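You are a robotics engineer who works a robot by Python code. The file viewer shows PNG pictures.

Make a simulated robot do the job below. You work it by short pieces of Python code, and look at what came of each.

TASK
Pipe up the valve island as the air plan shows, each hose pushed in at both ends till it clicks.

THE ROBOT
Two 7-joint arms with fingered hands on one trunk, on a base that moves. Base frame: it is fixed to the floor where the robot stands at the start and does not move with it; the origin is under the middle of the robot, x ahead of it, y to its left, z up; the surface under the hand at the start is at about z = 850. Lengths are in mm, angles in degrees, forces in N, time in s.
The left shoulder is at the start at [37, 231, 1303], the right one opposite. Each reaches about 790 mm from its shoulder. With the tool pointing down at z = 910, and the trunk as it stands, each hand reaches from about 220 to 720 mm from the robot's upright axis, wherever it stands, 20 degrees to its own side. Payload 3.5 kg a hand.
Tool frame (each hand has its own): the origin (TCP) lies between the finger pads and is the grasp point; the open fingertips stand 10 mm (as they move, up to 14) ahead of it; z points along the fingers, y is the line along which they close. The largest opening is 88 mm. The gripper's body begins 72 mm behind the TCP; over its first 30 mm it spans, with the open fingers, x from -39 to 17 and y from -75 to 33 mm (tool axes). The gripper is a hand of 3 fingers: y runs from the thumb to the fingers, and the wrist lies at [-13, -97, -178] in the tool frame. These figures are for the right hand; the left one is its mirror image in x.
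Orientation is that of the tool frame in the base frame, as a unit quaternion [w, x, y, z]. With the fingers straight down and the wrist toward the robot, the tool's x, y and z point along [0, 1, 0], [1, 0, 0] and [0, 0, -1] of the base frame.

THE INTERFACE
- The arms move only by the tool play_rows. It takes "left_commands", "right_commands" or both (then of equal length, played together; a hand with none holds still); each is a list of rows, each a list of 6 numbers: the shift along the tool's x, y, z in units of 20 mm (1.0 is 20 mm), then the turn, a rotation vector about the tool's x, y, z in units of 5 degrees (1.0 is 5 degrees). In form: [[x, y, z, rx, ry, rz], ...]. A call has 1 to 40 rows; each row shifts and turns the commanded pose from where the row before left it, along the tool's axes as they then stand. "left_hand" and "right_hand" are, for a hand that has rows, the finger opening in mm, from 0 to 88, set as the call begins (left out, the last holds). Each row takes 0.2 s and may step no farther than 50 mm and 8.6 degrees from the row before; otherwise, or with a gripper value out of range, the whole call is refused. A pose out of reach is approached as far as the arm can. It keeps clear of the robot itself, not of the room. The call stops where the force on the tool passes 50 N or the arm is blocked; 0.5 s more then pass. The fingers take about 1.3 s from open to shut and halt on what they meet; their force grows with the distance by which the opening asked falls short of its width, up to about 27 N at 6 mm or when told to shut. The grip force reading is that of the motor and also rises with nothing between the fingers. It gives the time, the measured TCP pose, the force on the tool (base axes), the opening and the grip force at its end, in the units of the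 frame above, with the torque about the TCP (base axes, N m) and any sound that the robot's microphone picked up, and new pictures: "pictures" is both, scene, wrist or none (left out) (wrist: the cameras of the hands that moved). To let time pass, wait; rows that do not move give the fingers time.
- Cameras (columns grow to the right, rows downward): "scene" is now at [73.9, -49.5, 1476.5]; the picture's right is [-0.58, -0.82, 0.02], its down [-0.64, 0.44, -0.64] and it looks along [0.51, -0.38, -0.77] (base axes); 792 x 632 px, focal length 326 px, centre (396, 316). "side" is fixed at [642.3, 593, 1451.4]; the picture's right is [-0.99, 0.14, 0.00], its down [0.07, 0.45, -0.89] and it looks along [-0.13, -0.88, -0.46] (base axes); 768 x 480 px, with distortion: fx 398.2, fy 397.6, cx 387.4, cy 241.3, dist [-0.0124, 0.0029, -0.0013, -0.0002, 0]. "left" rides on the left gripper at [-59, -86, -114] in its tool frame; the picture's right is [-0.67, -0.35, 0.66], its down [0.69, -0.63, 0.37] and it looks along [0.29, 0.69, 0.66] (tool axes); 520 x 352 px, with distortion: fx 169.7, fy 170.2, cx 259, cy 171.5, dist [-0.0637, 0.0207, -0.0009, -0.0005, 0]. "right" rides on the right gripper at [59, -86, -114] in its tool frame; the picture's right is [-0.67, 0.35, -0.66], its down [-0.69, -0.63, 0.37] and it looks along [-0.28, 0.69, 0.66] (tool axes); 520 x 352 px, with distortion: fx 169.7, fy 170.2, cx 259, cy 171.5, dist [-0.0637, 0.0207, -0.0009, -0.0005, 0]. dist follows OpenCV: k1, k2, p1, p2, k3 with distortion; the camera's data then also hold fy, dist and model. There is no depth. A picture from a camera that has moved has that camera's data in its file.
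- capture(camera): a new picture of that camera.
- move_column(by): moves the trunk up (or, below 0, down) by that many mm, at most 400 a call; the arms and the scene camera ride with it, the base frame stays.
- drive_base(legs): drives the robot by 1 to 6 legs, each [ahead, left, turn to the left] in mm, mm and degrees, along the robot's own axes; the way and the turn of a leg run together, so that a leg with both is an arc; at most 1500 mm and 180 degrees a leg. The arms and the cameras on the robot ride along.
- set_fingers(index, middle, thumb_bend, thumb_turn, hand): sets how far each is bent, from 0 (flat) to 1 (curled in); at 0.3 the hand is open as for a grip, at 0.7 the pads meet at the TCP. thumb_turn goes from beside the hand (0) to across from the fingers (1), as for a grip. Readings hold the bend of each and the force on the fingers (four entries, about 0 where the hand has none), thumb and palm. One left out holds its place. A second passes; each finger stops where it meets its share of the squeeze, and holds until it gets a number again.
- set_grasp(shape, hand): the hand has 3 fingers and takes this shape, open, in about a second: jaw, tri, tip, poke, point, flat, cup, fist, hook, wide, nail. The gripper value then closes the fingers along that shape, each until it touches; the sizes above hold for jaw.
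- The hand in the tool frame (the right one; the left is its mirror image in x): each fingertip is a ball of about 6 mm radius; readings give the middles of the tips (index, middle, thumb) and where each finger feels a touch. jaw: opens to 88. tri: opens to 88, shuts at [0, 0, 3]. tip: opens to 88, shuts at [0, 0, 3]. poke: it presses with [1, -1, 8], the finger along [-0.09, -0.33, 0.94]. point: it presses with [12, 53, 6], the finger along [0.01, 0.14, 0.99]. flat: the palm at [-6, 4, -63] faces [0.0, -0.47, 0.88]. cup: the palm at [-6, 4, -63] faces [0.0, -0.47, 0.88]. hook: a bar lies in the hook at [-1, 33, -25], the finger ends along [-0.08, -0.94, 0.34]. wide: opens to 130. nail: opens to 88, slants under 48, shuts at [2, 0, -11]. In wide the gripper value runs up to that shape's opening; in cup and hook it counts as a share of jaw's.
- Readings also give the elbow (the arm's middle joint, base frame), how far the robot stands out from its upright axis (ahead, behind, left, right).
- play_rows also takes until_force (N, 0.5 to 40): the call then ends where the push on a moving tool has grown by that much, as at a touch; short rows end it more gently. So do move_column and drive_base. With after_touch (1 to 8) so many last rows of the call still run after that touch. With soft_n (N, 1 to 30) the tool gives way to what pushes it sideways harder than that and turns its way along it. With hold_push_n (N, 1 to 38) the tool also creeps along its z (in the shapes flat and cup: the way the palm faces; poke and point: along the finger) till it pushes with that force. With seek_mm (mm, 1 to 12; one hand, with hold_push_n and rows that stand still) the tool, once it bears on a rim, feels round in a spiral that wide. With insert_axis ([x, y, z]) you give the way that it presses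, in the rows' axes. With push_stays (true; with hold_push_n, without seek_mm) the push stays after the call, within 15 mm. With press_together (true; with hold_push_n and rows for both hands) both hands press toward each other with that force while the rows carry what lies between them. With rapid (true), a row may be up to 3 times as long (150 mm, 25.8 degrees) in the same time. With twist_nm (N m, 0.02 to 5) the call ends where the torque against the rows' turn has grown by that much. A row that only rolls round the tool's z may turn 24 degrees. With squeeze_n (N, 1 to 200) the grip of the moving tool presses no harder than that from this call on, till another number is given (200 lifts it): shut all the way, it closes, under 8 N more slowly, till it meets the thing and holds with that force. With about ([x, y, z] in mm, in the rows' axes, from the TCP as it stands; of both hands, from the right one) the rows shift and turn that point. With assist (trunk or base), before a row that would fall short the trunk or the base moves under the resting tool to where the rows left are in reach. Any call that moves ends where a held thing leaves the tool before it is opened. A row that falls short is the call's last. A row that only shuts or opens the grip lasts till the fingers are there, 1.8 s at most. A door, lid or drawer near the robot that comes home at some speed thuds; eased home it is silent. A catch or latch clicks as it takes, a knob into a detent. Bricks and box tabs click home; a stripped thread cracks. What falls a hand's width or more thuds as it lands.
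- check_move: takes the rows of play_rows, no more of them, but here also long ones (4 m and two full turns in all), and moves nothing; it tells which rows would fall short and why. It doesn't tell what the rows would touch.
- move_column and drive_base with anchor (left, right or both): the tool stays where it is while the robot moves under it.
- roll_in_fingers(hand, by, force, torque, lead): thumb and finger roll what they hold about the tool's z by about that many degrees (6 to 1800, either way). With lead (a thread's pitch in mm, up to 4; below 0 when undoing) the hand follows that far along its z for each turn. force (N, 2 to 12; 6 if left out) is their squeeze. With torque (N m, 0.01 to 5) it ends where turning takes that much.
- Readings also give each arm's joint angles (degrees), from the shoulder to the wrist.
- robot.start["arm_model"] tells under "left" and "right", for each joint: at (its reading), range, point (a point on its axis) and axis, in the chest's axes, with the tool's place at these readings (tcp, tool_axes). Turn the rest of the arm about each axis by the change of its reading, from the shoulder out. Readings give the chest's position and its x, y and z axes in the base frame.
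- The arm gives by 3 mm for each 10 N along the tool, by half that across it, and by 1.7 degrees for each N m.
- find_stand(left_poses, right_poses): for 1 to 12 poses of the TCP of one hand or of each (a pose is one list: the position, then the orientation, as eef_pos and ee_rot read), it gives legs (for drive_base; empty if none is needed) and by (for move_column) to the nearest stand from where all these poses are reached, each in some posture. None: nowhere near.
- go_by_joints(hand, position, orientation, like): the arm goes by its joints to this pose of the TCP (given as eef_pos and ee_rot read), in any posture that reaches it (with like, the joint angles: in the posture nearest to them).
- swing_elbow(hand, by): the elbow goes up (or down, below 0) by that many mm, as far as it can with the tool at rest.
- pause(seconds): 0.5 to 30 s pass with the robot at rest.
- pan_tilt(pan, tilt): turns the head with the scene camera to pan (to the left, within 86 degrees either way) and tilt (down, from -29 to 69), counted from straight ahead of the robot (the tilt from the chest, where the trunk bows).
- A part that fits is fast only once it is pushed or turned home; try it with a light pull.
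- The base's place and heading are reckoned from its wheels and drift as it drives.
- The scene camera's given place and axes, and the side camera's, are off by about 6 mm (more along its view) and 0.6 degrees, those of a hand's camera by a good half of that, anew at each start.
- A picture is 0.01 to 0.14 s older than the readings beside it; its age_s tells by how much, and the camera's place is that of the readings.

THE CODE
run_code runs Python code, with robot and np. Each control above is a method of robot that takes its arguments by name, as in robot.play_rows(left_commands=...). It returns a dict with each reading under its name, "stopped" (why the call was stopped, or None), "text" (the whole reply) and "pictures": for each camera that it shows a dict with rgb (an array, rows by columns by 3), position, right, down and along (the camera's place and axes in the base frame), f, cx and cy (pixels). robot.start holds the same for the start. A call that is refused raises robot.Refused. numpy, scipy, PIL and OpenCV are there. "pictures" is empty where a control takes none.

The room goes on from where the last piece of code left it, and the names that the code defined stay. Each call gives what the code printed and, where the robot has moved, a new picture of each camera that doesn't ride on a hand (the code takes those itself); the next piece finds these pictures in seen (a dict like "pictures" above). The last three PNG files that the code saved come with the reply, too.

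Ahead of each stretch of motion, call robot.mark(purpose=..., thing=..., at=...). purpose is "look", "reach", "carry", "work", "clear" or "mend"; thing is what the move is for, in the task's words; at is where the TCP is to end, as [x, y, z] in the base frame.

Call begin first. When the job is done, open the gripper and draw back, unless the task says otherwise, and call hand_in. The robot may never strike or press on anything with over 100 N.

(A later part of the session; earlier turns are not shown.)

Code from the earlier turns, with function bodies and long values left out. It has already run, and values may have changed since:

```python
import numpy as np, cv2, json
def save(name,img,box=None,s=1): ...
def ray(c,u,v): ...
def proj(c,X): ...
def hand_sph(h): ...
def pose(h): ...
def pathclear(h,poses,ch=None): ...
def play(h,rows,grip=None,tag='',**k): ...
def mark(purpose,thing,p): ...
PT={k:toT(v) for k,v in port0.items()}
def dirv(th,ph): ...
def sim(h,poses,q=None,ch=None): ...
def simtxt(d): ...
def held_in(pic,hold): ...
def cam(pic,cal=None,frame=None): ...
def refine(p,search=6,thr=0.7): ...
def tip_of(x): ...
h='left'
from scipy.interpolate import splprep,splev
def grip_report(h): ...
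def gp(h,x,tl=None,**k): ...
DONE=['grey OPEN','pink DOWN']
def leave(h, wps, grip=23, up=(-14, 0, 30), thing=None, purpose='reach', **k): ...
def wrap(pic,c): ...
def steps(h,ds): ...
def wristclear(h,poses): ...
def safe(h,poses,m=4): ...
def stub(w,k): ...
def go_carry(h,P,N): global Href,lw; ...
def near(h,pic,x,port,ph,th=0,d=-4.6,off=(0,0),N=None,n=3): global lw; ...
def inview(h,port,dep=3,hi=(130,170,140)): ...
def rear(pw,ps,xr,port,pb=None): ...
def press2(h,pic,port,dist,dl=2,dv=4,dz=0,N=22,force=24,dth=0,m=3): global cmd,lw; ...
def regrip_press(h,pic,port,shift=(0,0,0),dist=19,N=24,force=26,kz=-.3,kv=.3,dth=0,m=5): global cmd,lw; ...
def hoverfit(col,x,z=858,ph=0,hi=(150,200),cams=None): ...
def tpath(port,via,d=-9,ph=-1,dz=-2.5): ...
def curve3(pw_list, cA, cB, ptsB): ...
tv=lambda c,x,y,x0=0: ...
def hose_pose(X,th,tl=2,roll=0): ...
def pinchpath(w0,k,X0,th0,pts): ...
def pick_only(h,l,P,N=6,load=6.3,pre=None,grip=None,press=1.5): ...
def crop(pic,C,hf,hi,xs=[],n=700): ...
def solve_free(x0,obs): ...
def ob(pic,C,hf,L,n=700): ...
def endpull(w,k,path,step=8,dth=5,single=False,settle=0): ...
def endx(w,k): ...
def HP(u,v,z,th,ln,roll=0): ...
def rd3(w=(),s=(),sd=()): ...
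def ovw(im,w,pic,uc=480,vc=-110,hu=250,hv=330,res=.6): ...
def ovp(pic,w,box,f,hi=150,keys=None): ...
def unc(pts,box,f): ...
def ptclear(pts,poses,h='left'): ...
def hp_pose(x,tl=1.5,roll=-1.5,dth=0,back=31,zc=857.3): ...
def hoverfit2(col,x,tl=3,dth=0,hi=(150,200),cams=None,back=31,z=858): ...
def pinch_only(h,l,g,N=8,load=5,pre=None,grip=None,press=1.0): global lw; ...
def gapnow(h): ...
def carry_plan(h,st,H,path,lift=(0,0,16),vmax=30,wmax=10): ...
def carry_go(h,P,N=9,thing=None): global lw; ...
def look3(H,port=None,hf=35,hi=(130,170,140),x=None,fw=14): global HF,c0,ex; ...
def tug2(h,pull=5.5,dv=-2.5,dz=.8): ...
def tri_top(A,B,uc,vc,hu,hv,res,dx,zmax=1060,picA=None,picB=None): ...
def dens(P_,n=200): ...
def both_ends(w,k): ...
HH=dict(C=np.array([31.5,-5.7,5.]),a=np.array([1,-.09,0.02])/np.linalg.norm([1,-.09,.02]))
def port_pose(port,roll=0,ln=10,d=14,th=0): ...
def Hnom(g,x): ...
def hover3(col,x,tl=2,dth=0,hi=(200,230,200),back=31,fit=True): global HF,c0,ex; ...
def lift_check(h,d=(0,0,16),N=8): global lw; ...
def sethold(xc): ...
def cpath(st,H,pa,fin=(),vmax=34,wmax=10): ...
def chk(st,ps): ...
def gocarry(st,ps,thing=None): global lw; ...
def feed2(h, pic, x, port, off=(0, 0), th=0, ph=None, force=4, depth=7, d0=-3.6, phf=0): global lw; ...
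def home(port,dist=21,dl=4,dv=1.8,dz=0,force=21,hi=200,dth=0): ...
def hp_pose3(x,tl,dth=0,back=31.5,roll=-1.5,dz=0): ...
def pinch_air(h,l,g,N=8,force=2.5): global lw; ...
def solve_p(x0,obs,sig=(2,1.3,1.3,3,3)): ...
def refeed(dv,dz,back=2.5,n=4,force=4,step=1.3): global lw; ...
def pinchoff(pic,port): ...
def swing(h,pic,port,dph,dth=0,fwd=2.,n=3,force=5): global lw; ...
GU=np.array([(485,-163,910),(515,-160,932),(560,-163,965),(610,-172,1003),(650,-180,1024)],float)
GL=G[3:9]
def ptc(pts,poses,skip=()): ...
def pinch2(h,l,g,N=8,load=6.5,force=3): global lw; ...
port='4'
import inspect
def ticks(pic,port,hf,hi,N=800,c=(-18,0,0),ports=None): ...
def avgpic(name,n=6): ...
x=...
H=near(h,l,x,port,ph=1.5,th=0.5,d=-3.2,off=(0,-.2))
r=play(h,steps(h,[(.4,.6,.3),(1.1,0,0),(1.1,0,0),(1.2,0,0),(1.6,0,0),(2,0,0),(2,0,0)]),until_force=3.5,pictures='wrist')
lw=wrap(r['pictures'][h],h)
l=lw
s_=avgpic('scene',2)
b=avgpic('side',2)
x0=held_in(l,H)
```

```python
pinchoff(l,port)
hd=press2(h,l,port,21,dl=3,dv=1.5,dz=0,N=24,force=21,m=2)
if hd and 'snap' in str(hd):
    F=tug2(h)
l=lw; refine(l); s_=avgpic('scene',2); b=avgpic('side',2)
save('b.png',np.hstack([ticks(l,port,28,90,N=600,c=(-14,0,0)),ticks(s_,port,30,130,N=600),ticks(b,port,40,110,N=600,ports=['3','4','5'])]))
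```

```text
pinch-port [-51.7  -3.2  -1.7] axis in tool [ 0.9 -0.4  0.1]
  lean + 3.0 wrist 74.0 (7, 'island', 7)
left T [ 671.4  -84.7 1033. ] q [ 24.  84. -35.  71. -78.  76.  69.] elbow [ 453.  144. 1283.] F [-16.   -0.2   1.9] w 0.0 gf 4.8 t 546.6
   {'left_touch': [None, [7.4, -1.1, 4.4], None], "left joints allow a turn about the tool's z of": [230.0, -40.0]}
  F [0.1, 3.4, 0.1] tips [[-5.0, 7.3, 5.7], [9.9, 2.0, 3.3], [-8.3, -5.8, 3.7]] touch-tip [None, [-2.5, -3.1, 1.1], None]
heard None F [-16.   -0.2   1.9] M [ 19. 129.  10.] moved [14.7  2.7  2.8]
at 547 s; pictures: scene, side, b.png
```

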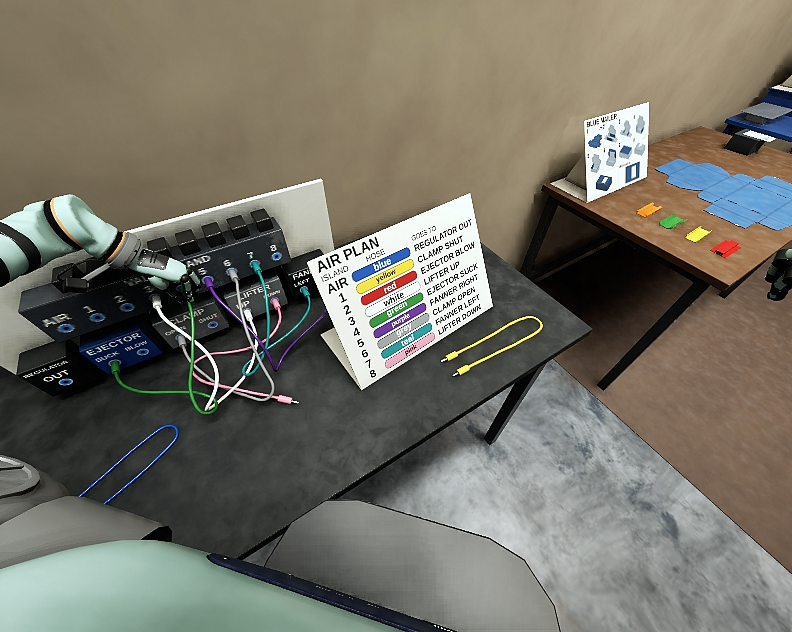

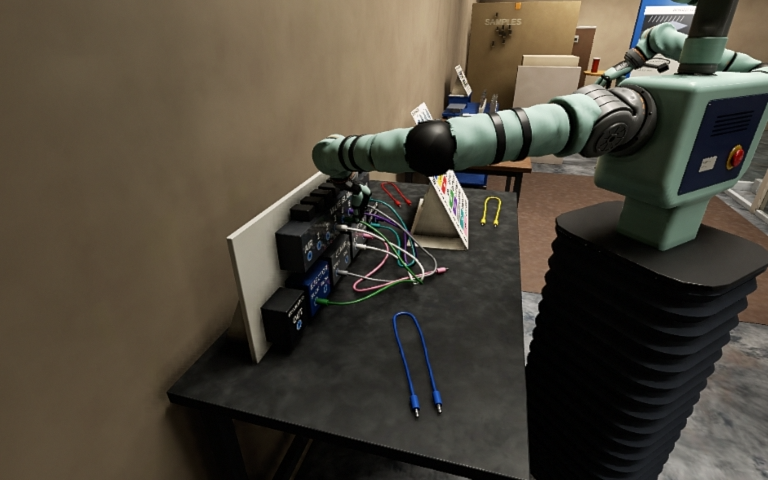

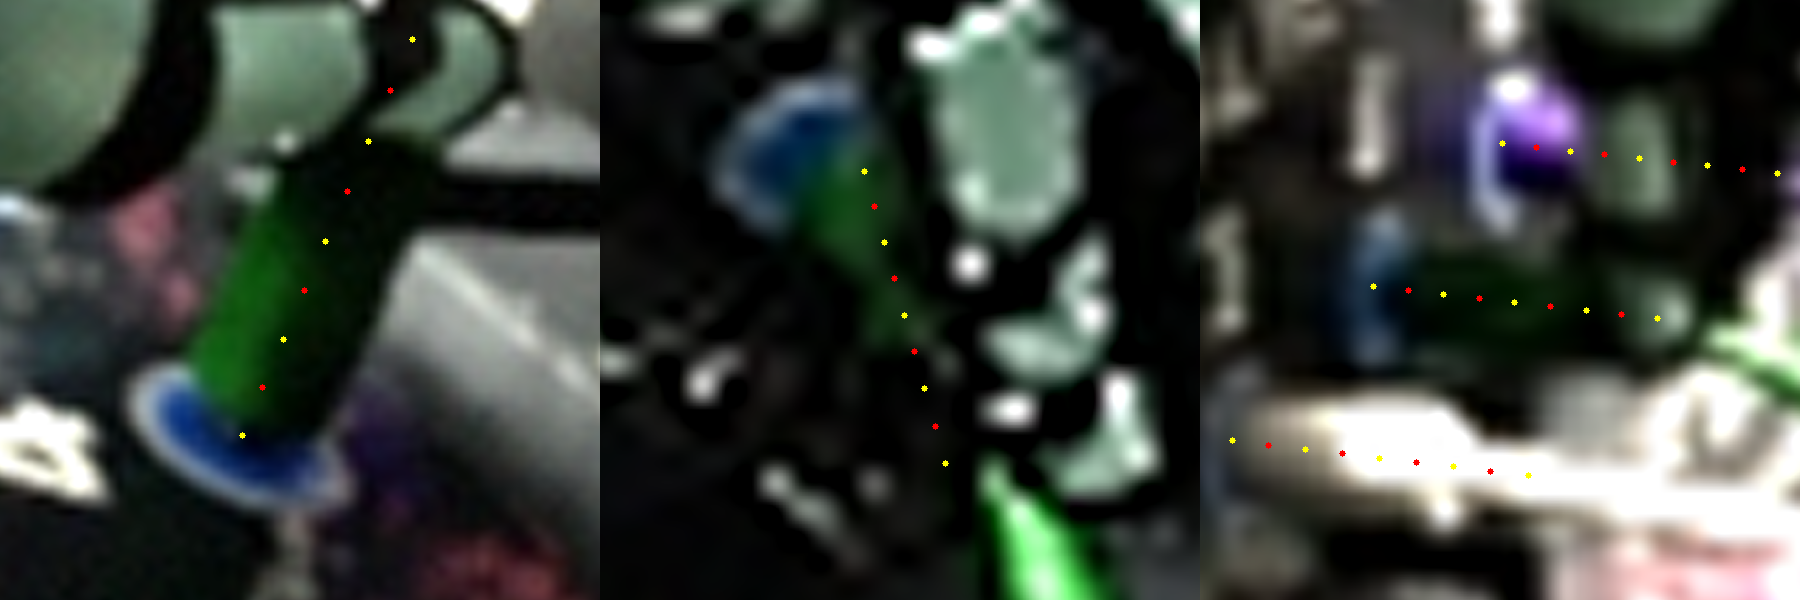

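```python
p,R=pose(h); print(pathclear(h,[(p,R),(p+[5,0,0],R)])[0])
r=play(h,steps(h,[(2.7,0,0)]*3),until_force=10,squeeze_n=24,grip=0,pictures='wrist'); lw=wrap(r['pictures'][h],h); print(r.get('heard')); grip_report(h)
if r.get('heard') and 'snap' in str(r.get('heard')):
    F=tug2(h); grip_report(h)
l=lw; refine(l); b=avgpic('side',2)
save('b.png',np.hstack([ticks(l,port,28,90,N=600,c=(-14,0,0)),ticks(b,port,40,110,N=600,ports=['3','4','5'])]))
```

```text
(8, 'island', 7)
left T [ 677.3  -85.4 1032.9] q [ 26.  83. -36.  68. -79.  77.  67.] elbow [ 457.  138. 1279.] F [-17.9  -0.2   1.4] w 0.0 gf 11.0 t 547.7
   {'left_touch': [None, [8.0, -1.0, 4.5], None], "left joints allow a turn about the tool's z of": [230.0, -40.0], 'heard': 'snap'}
snap
  F [0.1, 4.5, 0.0] tips [[-5.0, 7.3, 5.7], [10.5, 2.6, 4.0], [-9.6, -4.4, 3.1]] touch-tip [None, [-2.5, -3.6, 0.5], None]
left T [ 671.7  -86.8 1031.1] q [ 22.  85. -34.  74. -77.  73.  71.] elbow [ 450.  150. 1287.] F [ 7.6 -0.4  2.3] w 0.0 gf 11.9 t 549.0
   {'left_mean force': [7.06, -3.07, 1.95], 'left_touch': [None, [7.4, -2.5, 3.6], None], 'right_mean force': [-0.01, -0.03, -0.17], "left joints allow a turn about the tool's z of": [230.0, -40.0]}
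  pull [7.7 0.1 1.9] None
  F [0.1, 6.9, 0.0] tips [[-4.4, 4.6, 3.7], [6.5, 0.0, 3.0], [-9.6, -4.4, 3.1]] touch-tip [None, [0.9, -2.5, 0.6], None]
at 549 s; pictures: scene, side, b.png
```

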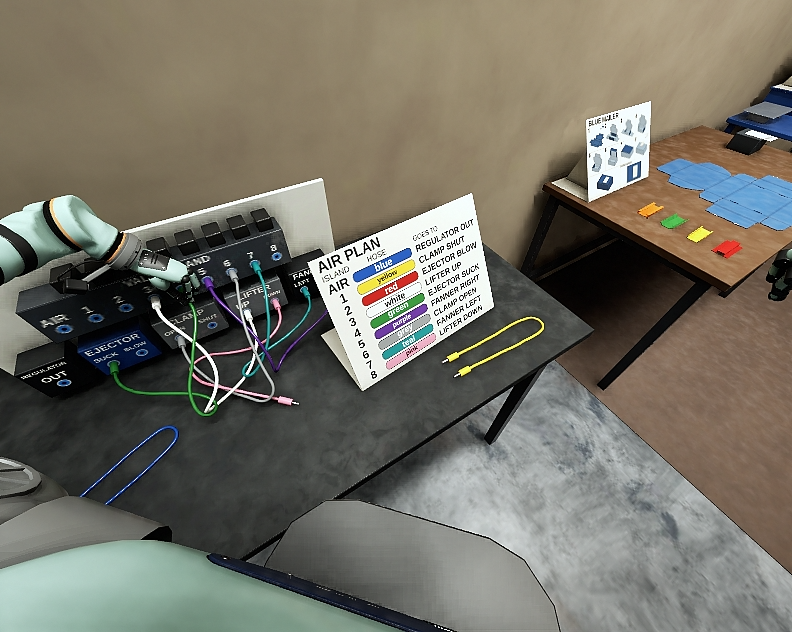

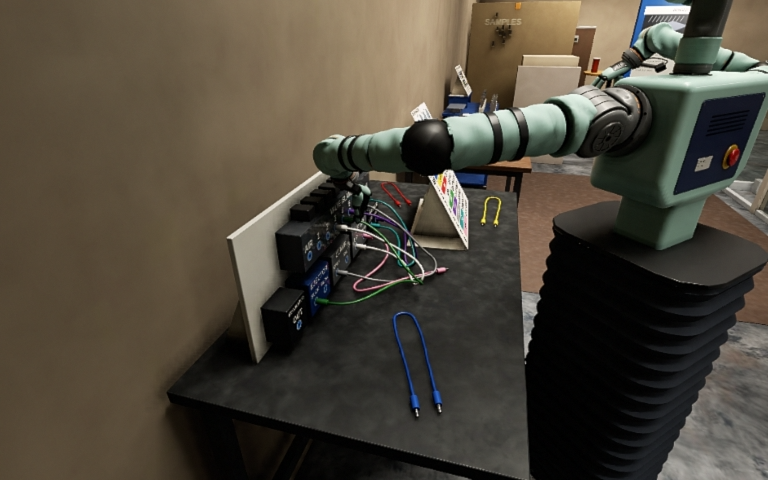

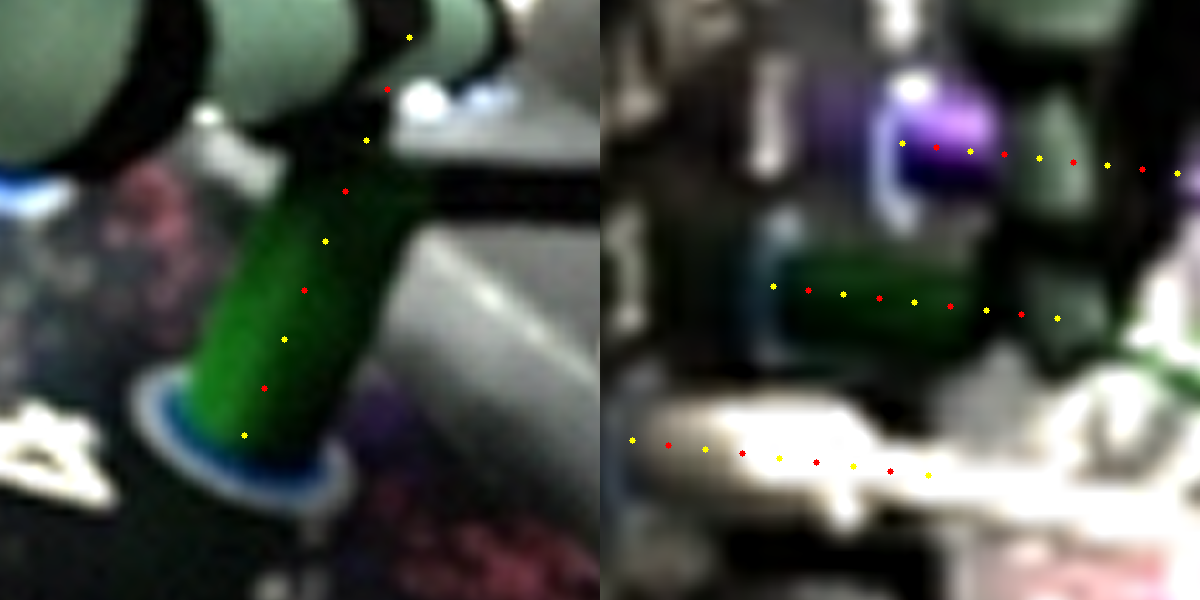

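```python
DONE.append('green 4')
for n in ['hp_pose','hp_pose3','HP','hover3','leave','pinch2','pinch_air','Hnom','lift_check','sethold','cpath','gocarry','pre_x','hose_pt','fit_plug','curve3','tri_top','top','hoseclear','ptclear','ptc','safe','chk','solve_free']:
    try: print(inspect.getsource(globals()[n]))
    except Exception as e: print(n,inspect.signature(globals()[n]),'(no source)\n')
```

```text
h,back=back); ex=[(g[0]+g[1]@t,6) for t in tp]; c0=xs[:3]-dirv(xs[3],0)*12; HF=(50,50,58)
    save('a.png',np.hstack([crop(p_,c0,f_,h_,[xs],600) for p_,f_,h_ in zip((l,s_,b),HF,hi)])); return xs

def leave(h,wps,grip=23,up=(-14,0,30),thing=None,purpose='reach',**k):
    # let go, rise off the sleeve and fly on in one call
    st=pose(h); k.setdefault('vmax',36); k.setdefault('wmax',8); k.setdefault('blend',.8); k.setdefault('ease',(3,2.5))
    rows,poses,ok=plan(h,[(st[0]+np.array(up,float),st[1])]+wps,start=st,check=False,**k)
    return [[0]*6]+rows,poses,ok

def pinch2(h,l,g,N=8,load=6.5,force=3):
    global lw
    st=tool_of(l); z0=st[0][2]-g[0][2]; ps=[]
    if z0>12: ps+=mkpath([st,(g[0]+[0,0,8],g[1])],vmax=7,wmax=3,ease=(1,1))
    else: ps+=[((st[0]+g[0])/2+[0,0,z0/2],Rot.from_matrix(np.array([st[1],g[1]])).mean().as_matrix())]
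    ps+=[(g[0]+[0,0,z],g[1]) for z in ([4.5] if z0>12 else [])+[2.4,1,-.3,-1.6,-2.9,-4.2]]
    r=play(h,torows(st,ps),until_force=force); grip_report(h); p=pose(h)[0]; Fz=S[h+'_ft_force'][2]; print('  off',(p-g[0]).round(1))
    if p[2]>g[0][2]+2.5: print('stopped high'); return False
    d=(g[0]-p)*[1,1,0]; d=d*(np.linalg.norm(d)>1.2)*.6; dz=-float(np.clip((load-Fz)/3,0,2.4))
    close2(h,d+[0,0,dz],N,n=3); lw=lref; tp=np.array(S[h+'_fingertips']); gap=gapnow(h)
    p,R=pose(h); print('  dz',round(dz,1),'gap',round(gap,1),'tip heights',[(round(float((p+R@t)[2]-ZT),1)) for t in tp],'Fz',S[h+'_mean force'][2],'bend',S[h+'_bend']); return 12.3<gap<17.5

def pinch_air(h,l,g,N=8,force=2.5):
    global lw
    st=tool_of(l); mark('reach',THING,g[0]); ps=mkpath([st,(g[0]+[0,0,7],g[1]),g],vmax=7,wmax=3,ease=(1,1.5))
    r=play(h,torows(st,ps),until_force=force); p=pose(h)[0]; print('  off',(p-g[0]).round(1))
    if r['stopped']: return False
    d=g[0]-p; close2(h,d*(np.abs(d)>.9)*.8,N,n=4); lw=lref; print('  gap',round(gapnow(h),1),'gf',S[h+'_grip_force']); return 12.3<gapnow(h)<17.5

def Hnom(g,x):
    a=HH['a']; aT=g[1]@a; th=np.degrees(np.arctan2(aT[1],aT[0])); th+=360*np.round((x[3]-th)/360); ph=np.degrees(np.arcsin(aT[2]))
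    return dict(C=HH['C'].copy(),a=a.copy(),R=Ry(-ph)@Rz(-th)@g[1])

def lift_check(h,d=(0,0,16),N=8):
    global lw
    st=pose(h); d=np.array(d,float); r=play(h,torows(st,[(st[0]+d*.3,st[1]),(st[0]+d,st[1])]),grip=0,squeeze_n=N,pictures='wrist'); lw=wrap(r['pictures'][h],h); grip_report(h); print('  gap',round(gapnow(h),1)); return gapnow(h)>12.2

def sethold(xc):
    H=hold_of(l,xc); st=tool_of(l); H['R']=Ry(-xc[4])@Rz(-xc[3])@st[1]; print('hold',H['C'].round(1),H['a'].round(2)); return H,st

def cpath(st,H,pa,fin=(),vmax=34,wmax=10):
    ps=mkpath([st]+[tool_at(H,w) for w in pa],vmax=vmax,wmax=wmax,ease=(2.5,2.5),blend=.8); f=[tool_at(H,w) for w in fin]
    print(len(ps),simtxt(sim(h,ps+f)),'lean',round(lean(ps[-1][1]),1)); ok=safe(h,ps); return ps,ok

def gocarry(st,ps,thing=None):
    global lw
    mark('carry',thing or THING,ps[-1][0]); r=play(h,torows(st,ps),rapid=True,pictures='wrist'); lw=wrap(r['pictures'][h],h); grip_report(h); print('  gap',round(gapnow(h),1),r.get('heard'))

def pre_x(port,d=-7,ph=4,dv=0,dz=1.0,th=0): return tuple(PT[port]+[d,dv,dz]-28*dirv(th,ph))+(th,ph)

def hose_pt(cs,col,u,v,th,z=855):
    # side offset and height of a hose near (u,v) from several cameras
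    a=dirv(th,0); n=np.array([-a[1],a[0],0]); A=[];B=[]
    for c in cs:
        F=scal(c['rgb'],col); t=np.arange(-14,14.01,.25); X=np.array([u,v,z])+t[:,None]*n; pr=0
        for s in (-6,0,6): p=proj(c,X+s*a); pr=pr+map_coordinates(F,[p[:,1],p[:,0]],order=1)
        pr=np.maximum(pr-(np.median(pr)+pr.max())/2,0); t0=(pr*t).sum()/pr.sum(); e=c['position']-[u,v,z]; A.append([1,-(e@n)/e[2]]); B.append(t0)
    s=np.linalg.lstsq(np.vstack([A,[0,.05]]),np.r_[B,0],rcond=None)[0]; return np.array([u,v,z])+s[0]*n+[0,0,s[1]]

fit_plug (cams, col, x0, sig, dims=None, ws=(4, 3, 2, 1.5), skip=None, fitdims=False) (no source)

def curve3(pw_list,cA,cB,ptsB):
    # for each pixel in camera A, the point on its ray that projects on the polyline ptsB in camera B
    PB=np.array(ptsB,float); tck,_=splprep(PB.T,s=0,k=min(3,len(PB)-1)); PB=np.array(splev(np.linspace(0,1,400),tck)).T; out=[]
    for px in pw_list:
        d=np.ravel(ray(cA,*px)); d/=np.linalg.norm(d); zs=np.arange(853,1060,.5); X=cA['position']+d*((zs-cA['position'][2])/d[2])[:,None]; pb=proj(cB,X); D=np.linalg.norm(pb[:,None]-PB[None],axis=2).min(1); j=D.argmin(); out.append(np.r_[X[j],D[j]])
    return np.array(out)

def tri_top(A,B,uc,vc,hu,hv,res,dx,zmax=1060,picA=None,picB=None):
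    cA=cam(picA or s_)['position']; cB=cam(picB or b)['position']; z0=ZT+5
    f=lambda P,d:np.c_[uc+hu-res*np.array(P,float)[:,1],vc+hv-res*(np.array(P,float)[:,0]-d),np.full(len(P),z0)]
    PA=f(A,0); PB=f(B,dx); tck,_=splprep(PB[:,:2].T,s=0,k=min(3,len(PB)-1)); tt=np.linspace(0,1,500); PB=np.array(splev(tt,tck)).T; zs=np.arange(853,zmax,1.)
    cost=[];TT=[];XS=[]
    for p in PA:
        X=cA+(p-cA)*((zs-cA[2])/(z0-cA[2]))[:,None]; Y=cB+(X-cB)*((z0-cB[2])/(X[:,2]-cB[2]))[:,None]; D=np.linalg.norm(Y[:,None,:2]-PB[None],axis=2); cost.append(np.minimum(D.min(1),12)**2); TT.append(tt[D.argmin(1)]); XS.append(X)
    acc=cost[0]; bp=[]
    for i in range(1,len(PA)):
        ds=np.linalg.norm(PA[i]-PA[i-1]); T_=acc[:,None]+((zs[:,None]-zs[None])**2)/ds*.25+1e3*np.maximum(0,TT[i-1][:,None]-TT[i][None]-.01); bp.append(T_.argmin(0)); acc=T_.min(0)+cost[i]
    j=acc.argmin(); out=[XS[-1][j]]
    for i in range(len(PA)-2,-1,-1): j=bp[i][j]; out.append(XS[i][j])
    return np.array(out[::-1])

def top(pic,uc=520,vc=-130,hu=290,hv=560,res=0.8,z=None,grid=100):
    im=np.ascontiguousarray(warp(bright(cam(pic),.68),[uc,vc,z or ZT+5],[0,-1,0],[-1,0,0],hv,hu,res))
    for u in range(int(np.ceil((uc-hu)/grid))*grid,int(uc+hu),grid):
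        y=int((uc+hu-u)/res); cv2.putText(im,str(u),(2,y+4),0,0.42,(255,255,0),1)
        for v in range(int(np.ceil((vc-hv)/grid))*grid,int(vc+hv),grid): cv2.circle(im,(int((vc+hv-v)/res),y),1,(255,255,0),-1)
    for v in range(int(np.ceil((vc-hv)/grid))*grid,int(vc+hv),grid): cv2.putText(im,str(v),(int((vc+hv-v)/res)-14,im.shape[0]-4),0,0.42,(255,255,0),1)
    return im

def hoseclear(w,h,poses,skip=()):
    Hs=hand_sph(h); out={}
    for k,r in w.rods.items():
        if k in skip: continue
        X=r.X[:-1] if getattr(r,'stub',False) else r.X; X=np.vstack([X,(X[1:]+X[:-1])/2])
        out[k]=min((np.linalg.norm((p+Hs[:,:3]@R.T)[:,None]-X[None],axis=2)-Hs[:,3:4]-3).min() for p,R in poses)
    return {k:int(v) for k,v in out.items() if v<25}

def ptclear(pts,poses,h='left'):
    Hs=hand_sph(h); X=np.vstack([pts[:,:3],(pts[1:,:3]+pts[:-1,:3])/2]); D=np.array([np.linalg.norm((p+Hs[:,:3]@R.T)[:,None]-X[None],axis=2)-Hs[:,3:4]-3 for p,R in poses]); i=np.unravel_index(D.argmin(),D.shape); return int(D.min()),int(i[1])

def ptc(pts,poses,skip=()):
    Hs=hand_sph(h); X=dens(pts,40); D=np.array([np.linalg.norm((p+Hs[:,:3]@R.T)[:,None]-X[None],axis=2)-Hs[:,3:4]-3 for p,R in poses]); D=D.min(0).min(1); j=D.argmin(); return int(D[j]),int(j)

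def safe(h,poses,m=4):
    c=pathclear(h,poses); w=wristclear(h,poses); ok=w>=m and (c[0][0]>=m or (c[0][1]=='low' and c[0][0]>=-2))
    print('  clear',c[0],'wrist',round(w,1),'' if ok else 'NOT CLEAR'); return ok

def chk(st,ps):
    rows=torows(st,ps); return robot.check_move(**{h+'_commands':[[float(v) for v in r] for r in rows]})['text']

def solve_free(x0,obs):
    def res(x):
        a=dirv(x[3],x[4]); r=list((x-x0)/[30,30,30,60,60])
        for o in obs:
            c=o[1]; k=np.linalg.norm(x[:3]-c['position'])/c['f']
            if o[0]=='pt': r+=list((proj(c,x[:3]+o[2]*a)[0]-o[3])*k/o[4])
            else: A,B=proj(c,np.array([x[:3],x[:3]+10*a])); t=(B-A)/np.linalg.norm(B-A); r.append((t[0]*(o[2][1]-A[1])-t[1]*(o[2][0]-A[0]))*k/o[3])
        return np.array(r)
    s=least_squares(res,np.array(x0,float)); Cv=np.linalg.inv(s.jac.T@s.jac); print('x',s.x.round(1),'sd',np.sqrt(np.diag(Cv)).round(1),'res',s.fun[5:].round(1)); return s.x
at 549 s; pictures: none, as the robot has not moved
```

```python
s_=avgpic('scene',3); b=avgpic('side',3); l=avgpic('left',2); ex=[]
save('a.png',np.hstack([crop(s_,np.array([560,-140,900.]),200,220,[],900),crop(b,np.array([560,-140,900.]),200,220,[],900)]))
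save('b.png',cv2.resize(cam(l)['rgb'],None,fx=2.5,fy=2.5,interpolation=cv2.INTER_CUBIC))
```

```text
at 549 s; pictures: a.png, b.png
```

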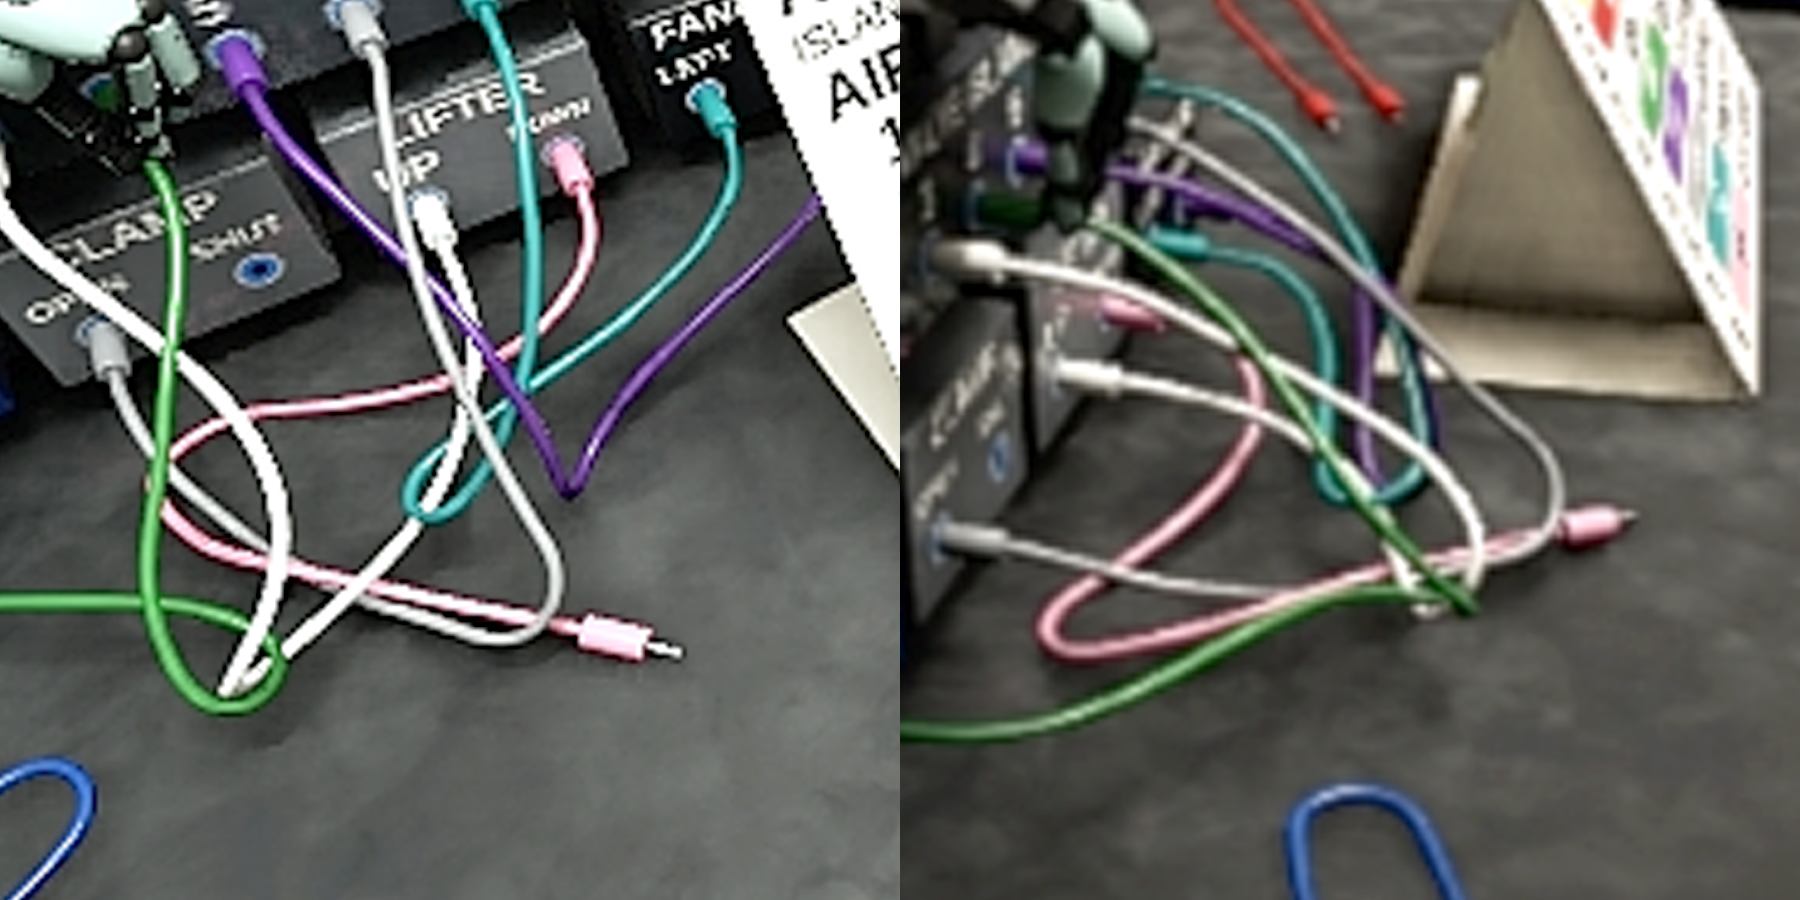

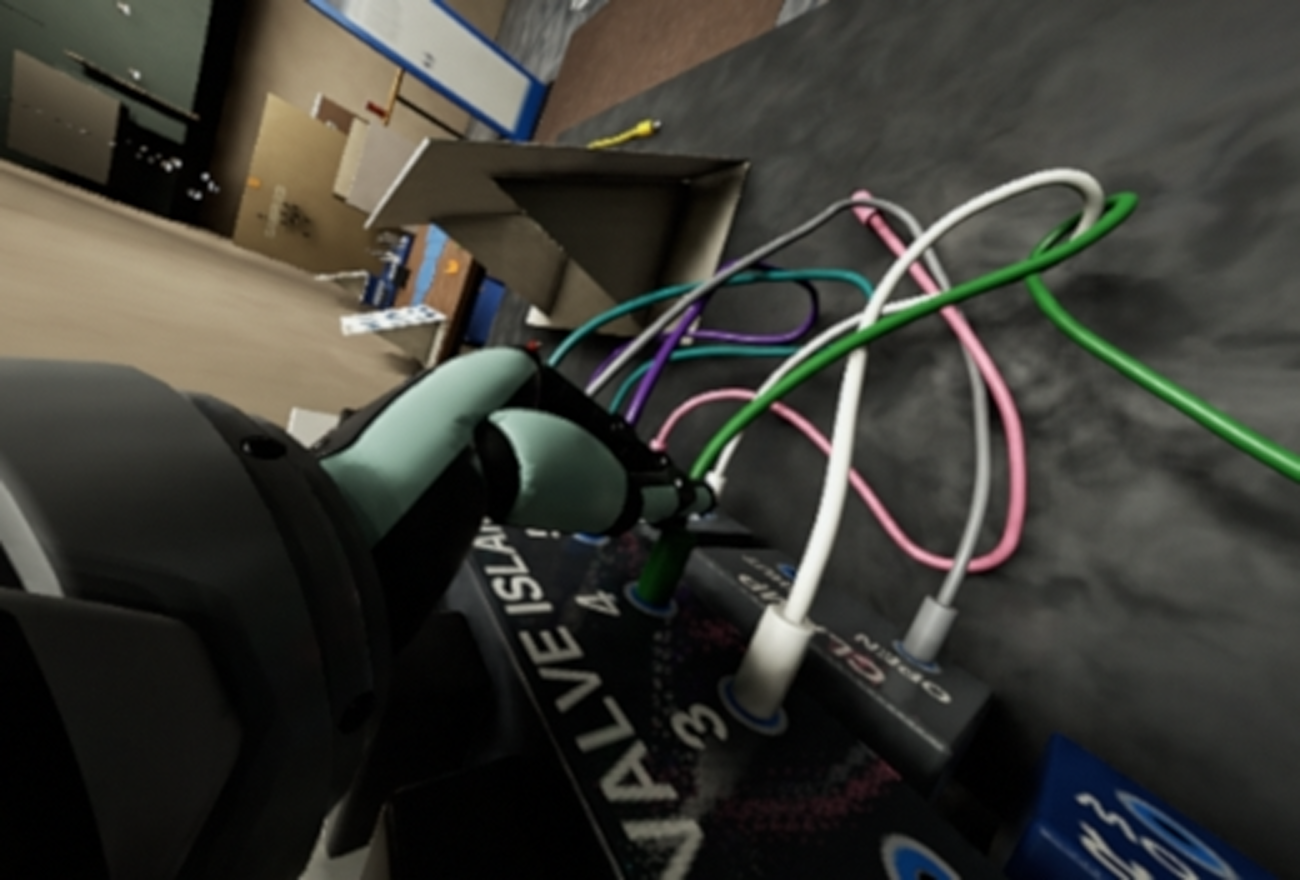

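```python
print(HH)
c0=np.array([470,-160,868.]); HF=(50,50,50); ex=[]
save('a.png',np.hstack([crop(p_,c0,f_,h_,[],600) for p_,f_,h_ in zip((l,s_,b),HF,(255,255,255))]))
```

```text
{'C': array([31.5, -5.7,  5. ]), 'a': array([ 1. , -0.1,  0. ])}
at 549 s; pictures: a.png
```

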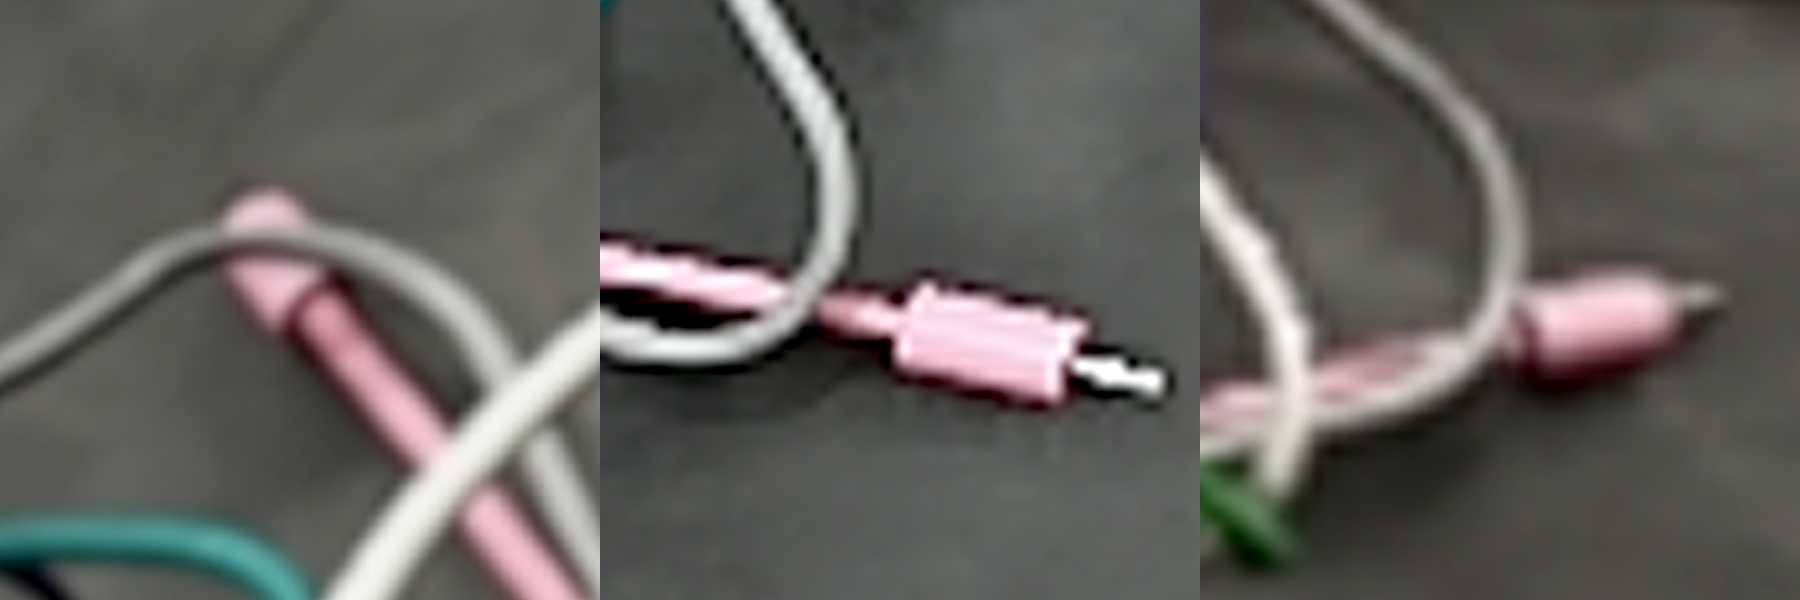

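```python
xk=solve_free(np.array([461,-170,860,-135,-10.]),rd3(w=[('pt',310,305,-13,1.5),('ln',262,200,1.5),('ln',380,390,1.5)],s=[('pt',903,328,-13,.8),('pt',1075,365,13,.8),('pt',1165,382,28,1.),('ln',780,298,1.)],sd=[('pt',1535,333,-13,1.5),('pt',1672,302,13,1.5),('pt',1725,292,28,2)]))
def pxs(pic,k,L): return [ob(pic,c0,HF[k],[('pt',a-600*k,b_,0,1)],600)[0][3] for a,b_ in L]
GA=curve3(pxs(s_,1,[(745,0),(795,70),(830,150),(835,220),(805,300),(750,340),(680,348),(600,335)]),cam(s_),cam(b),pxs(b,2,[(1250,-55),(1320,0),(1400,65),(1470,140),(1505,220),(1500,310),(1460,375),(1380,408),(1280,425),(1200,445)]))
GB=curve3(pxs(s_,1,[(745,0),(795,70),(830,150),(835,220),(805,300),(750,340),(680,348),(600,335)]),cam(s_),cam(l),pxs(l,0,[(-100,430),(0,372),(100,310),(190,252),(270,238),(370,265),(460,325),(520,410),(600,540)]))
print(GA.round(1)); print(GB.round(1))
PK=curve3(pxs(s_,1,[(870,320),(760,292),(640,265),(600,258)]),cam(s_),cam(l),pxs(l,0,[(310,305),(380,390),(420,440),(540,590)])); print(PK.round(1))
save('a.png',np.hstack([crop(p_,c0,f_,h_,[xk],600) for p_,f_,h_ in zip((l,s_,b),HF,(255,255,255))]))
print(GU.round()); print(GL.round())
```

```text
x [ 457.  -170.   861.9 -133.1   -6.2] sd [0.5 0.4 0.7 1.  2.4] res [ 0.9 -1.9  1.2 -0.6  3.7  0.6 -1.4  0.4 -1.7  1.1  0.2 -1.3 -0.9 -3.2 -0.5 -1.1 -0.9]
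[[ 501.6 -159.4  920.     0. ]
 [ 491.3 -161.6  911.     0. ]
 [ 480.7 -161.2  901.5    0.1]
 [ 473.  -157.4  894.     0. ]
 [ 467.5 -148.   885.     0.1]
 [ 466.6 -138.1  883.     0. ]
 [ 481.9 -126.1  866.     0. ]
 [ 489.2 -115.9  869.     0.1]]
[[ 501.6 -159.4  920.     0.1]
 [ 491.6 -161.6  910.5    0.2]
 [ 480.7 -161.2  901.5    0.1]
 [ 473.7 -157.3  893.     0. ]
 [ 470.  -147.7  881.     0.1]
 [ 472.5 -137.1  873.5    0.1]
 [ 479.4 -126.6  870.     0.1]
 [ 490.2 -115.7  867.5    0. ]]
[[ 473.8 -154.   860.5    0.1]
 [ 485.5 -140.4  865.     0.1]
 [ 498.6 -125.2  868.5    0.1]
 [ 503.1 -119.9  869.     0. ]]
[[ 485. -163.  910.]
 [ 515. -160.  932.]
 [ 560. -163.  965.]
 [ 610. -172. 1003.]
 [ 650. -180. 1024.]]
[[ 555.  -64.  873.]
 [ 517.  -93.  869.]
 [ 486. -121.  869.]
 [ 467. -140.  883.]
 [ 468. -157.  895.]
 [ 485. -163.  910.]]
at 549 s; pictures: a.png
```

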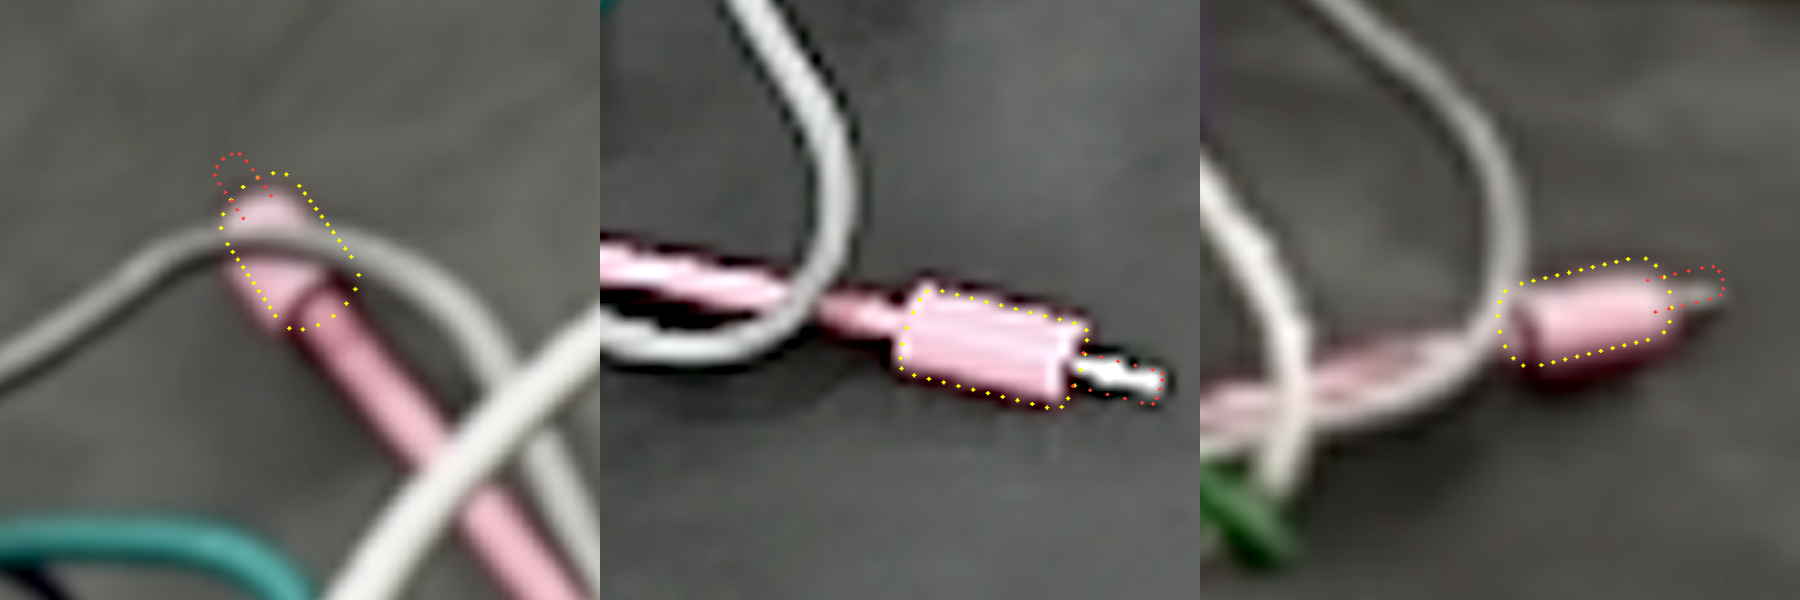

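```python
def px2(pic,c,hf,L,N,dx=0): return [ob(pic,np.array(c,float),hf,[('pt',a-dx,b_,0,1)],N)[0][3] for a,b_ in L]
def tri_dp(cA,cB,PA,PB,zmax=1060):
    PB=np.array(PB,float); tck,_=splprep(PB.T,s=0,k=min(3,len(PB)-1)); tt=np.linspace(0,1,500); PB=np.array(splev(tt,tck)).T; zs=np.arange(853,zmax,1.); cost=[];TT=[];XS=[]
    for px in PA:
        d=np.ravel(ray(cA,*px)); X=cA['position']+d*((zs-cA['position'][2])/d[2])[:,None]; D=np.linalg.norm(proj(cB,X)[:,None]-PB[None],axis=2); cost.append(np.minimum(D.min(1)*2,12)**2); TT.append(tt[D.argmin(1)]); XS.append(X)
    acc=cost[0]; bp=[]
    for i in range(1,len(PA)):
        ds=np.linalg.norm(XS[i][30]-XS[i-1][30]); T_=acc[:,None]+((zs[:,None]-zs[None])**2)/ds*.25+1e3*np.maximum(0,TT[i-1][:,None]-TT[i][None]-.01); bp.append(T_.argmin(0)); acc=T_.min(0)+cost[i]
    j=acc.argmin(); out=[XS[-1][j]]
    for i in range(len(PA)-2,-1,-1): j=bp[i][j]; out.append(XS[i][j])
    return np.array(out[::-1])
RAW=dict(
teal=([(490,20),(515,90),(530,200),(530,330),(520,410),(490,470),(440,518),(410,495),(430,455),(490,410),(580,360),(670,290),(725,210),(728,140)],[(1100,80),(1150,85),(1230,100),(1300,160),(1370,260),(1410,370),(1422,450),(1400,490),(1360,500),(1330,470),(1325,400),(1325,330),(1290,275),(1210,245)]),
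purple=([(255,100),(310,180),(400,260),(490,350),(545,430),(570,495),(600,440),(640,370),(740,280),(820,205)],[(1050,162),(1110,170),(1200,190),(1300,240),(1380,290),(1425,370),(1437,440),(1400,490),(1370,460),(1363,380),(1365,300),(1330,255),(1250,225),(1190,210)]),
grey=([(372,50),(385,150),(410,270),(460,390),(530,510),(555,580),(540,625),(500,640),(420,620),(300,570),(210,505),(150,440),(118,385)],[(1100,110),(1140,125),(1230,175),(1330,250),(1420,340),(1500,410),(1550,470),(1558,510),(1530,548),(1450,570),(1350,590),(1270,592),(1180,580),(1090,562),(1005,545)]),
white=([(10,215),(90,290),(180,370),(250,440),(280,520),(270,610),(230,690),(290,645),(370,570),(430,500),(465,420),(470,330),(445,250)],[(1005,262),(1100,282),(1200,325),(1300,375),(1400,430),(1460,490),(1478,560),(1450,605),(1420,610),(1395,550),(1360,485),(1300,435),(1220,400),(1120,380)]),
green=([(165,180),(178,260),(168,380),(152,520),(150,620),(185,695),(240,708),(280,665),(250,625),(170,603),(0,600)],[(1100,228),(1170,275),(1250,350),(1330,450),(1400,545),(1472,608),(1420,592),(1340,598),(1250,630),(1130,690),(1020,728),(900,730)]),
pink=([(585,195),(585,270),(530,340),(440,385),(330,402),(230,420),(175,460),(168,510),(230,555),(350,585),(480,610),(575,632)],[(1165,322),(1230,345),(1255,400),(1230,470),(1150,540),(1070,600),(1045,630),(1080,655),(1170,640),(1300,597),(1430,560),(1560,530)]))
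HO={}
for k,(A,B) in RAW.items():
    HO[k]=tri_dp(cam(s_),cam(b),px2(s_,[560,-140,900],200,A,900),px2(b,[560,-140,900],200,B,900,900)); print(k,HO[k].round().astype(int).tolist())
print(hand_sph(h).round().astype(int).tolist())
```

```text
teal [[671, -231, 1027], [630, -227, 1020], [592, -214, 993], [558, -192, 955], [542, -174, 928], [530, -153, 913], [529, -126, 899], [554, -117, 890], [567, -131, 894], [578, -161, 893], [587, -205, 888], [599, -256, 895], [626, -297, 903], [666, -315, 908]]
purple [[673, -132, 1027], [625, -140, 1018], [589, -158, 992], [552, -174, 960], [533, -180, 919], [531, -177, 870], [561, -198, 859], [575, -228, 878], [586, -287, 896], [613, -341, 893]]
grey [[675, -182, 1030], [628, -170, 1016], [581, -160, 992], [541, -158, 957], [499, -162, 918], [475, -159, 897], [466, -146, 885], [465, -130, 890], [505, -102, 870], [554, -64, 874], [599, -40, 885], [639, -27, 896], [672, -22, 902]]
white [[659, -36, 1025], [622, -51, 1007], [587, -68, 983], [556, -80, 963], [524, -79, 948], [497, -63, 933], [497, -32, 895], [514, -54, 882], [530, -92, 885], [548, -124, 888], [577, -150, 894], [621, -167, 900], [673, -171, 903]]
green [[654, -90, 1019], [623, -83, 1004], [583, -63, 984], [544, -38, 956], [517, -23, 933], [492, -22, 913], [485, -35, 898], [502, -50, 889], [525, -45, 892], [551, -19, 894], [584, 39, 900]]
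pink [[676, -241, 899], [635, -225, 893], [617, -189, 881], [623, -143, 870], [653, -94, 856], [670, -50, 854], [659, -23, 855], [628, -16, 859], [576, -40, 876], [534, -81, 875], [497, -125, 868], [469, -156, 863]]
[[13, -97, -178, 48], [13, -75, -149, 38], [13, -53, -120, 33], [11, -30, -88, 27], [8, -5, -65, 20], [3, 22, -50, 18], [3, 25, -27, 15], [3, -38, -60, 17], [0, -28, -30, 11], [-62, -93, -121, 25], [-30, -80, -125, 13]]
at 549 s; pictures: none, as the robot has not moved
```

```python
xk=np.array([458,-170,859.6,-133,-8.])
def hc(poses,skip=('pink',),lim=30):
    Hs=hand_sph(h); tp=np.array([[-5,14,3,6],[9,14,3,6],[0,-15,2,6],[-5,17,-12,8],[9,17,-12,8],[0,-21,-14,9]],float); Hs=np.vstack([Hs,tp]); out={}
    for k,P in HO.items():
        if k in skip: continue
        X=dens(P,120); D=np.array([np.linalg.norm((p+Hs[:,:3]@R.T)[:,None]-X[None],axis=2)-Hs[:,3:4]-3 for p,R in poses]); i=np.unravel_index(D.argmin(),D.shape)
        if D.min()<lim: out[k]=(int(D.min()),int(i[1]))
    return out
for dth in (-15,-8,0):
  for tl in (0,-6,-12):
    for roll in (0,8):
        g=HP(457,-171,862,-133+dth,tl,roll); print(dth,tl,roll,(g[0]+g[1]@[13,-97,-178]).round(),pathclear(h,[g])[0],round(wristclear(h,[g])),hc([g]))
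```

```text
-15 0 0 [ 497. -260. 1040.] (0, 'plan', 0) 162 {'teal': (-4, 9), 'purple': (20, 9), 'grey': (7, 6)}
-15 0 8 [ 484. -238. 1052.] (19, 'table', 6) 176 {'teal': (5, 9), 'purple': (15, 9), 'grey': (9, 6)}
-15 -6 0 [ 482. -270. 1038.] (-6, 'plan', 0) 178 {'teal': (9, 9), 'purple': (29, 9), 'grey': (9, 14)}
-15 -6 8 [ 468. -248. 1049.] (19, 'table', 6) 191 {'teal': (17, 9), 'purple': (26, 9), 'grey': (10, 14)}
-15 -12 0 [ 466. -280. 1033.] (-8, 'plan', 0) 193 {'teal': (23, 9), 'grey': (10, 14)}
-15 -12 8 [ 453. -259. 1045.] (18, 'table', 6) 206 {'grey': (11, 14)}
-8 0 0 [ 508. -255. 1040.] (5, 'plan', 0) 152 {'teal': (-13, 9), 'purple': (9, 9), 'grey': (10, 14)}
-8 0 8 [ 492. -235. 1052.] (19, 'table', 6) 168 {'teal': (4, 9), 'purple': (6, 9), 'grey': (9, 9)}
-8 -6 0 [ 494. -266. 1038.] (-5, 'plan', 0) 166 {'teal': (0, 9), 'purple': (19, 9), 'grey': (11, 14)}
-8 -6 8 [ 478. -246. 1049.] (19, 'table', 6) 182 {'teal': (14, 9), 'purple': (18, 9), 'grey': (12, 14)}
-8 -12 0 [ 479. -278. 1033.] (-13, 'plan', 0) 180 {'teal': (13, 9), 'purple': (29, 9), 'grey': (12, 14)}
-8 -12 8 [ 464. -258. 1045.] (14, 'plan', 0) 196 {'teal': (25, 9), 'grey': (13, 14)}
0 0 0 [ 519. -247. 1040.] (13, 'plan', 0) 140 {'teal': (-10, 9), 'purple': (-4, 9), 'grey': (1, 9)}
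0 0 8 [ 500. -229. 1052.] (19, 'table', 6) 159 {'teal': (10, 9), 'purple': (-1, 9), 'grey': (-1, 9)}
0 -6 0 [ 506. -260. 1038.] (-1, 'plan', 0) 153 {'teal': (-5, 9), 'purple': (7, 9), 'grey': (13, 14)}
0 -6 8 [ 488. -243. 1049.] (19, 'table', 6) 172 {'teal': (15, 9), 'purple': (11, 9), 'grey': (12, 9)}
0 -12 0 [ 494. -274. 1033.] (-13, 'plan', 0) 165 {'teal': (4, 9), 'purple': (19, 9), 'grey': (14, 14)}
0 -12 8 [ 476. -257. 1045.] (10, 'plan', 0) 184 {'teal': (22, 9), 'purple': (23, 9), 'grey': (15, 14)}
at 549 s; pictures: none, as the robot has not moved
```

```python
THING='pink hose, free end'
def sl_pose(x,tl,roll,dth=0,fwd=1.5,dz=0):
    X=np.array(x[:3])+dirv(x[3],0)*fwd+[0,0,dz]; R=gp(h,np.array([0,0,858,x[3]+dth,0]),tl,roll=roll)[1]; return X-R@[1,-.5,3.2],R
gA=sl_pose(xk,-4,6,-5); hovA=(gA[0]+[-2,-2,20],gA[1]); print(gA[0].round(1))
wps=[HP(610,-92,1070,-35,4,2),HP(510,-135,1040,-88,0,6),HP(448,-170,960,-132,-4,8),hovA]
rows,poses,ok=leave(h,wps,up=(-10,0,22),vmax=40,wmax=11)
print(len(rows),ok,hc(poses[2:]),safe(h,poses+[gA])); print(simtxt(sim(h,poses+[gA]))); print(chk(pose(h),poses+[gA]))
for i in range(0,len(poses),2): print(i,poses[i][0].round(),hc([poses[i]],lim=15))
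```

```text
[ 457.  -170.   862.8]
15 rows;  | err 0.000 arm 53(row 14) hand 17 self 191 limit 37 q4min 75 q6min 73 dq 6 end [47, 57, -76, 92, -126, 107, 9] (18, 'island', 7)
  clear (17, 'plan', 0) wrist 81.1 
16 True {'teal': (22, 9), 'purple': (27, 9), 'grey': (12, 11)} True
err 0.000 arm 52(row 15) hand 16 self 191 limit 37 q4min 75 q6min 73 dq 6 end [46, 55, -77, 88, -127, 105, 8]
every row is in reach
left fingertips at the last pose, as now bent (base frame): [[350.0, -335.0, 859.0], [341.0, -343.0, 860.0], [357.0, -342.0, 861.0]]
0 [ 667.  -87. 1036.] {'green': (5, 11)}
2 [ 623.  -92. 1062.] {}
4 [ 573. -108. 1059.] {}
6 [ 533. -125. 1046.] {}
8 [ 497. -143. 1022.] {}
10 [ 466. -160.  982.] {}
12 [ 453. -171.  914.] {}
14 [ 455. -172.  883.] {'grey': (12, 11)}
at 549 s; pictures: scene, side
```

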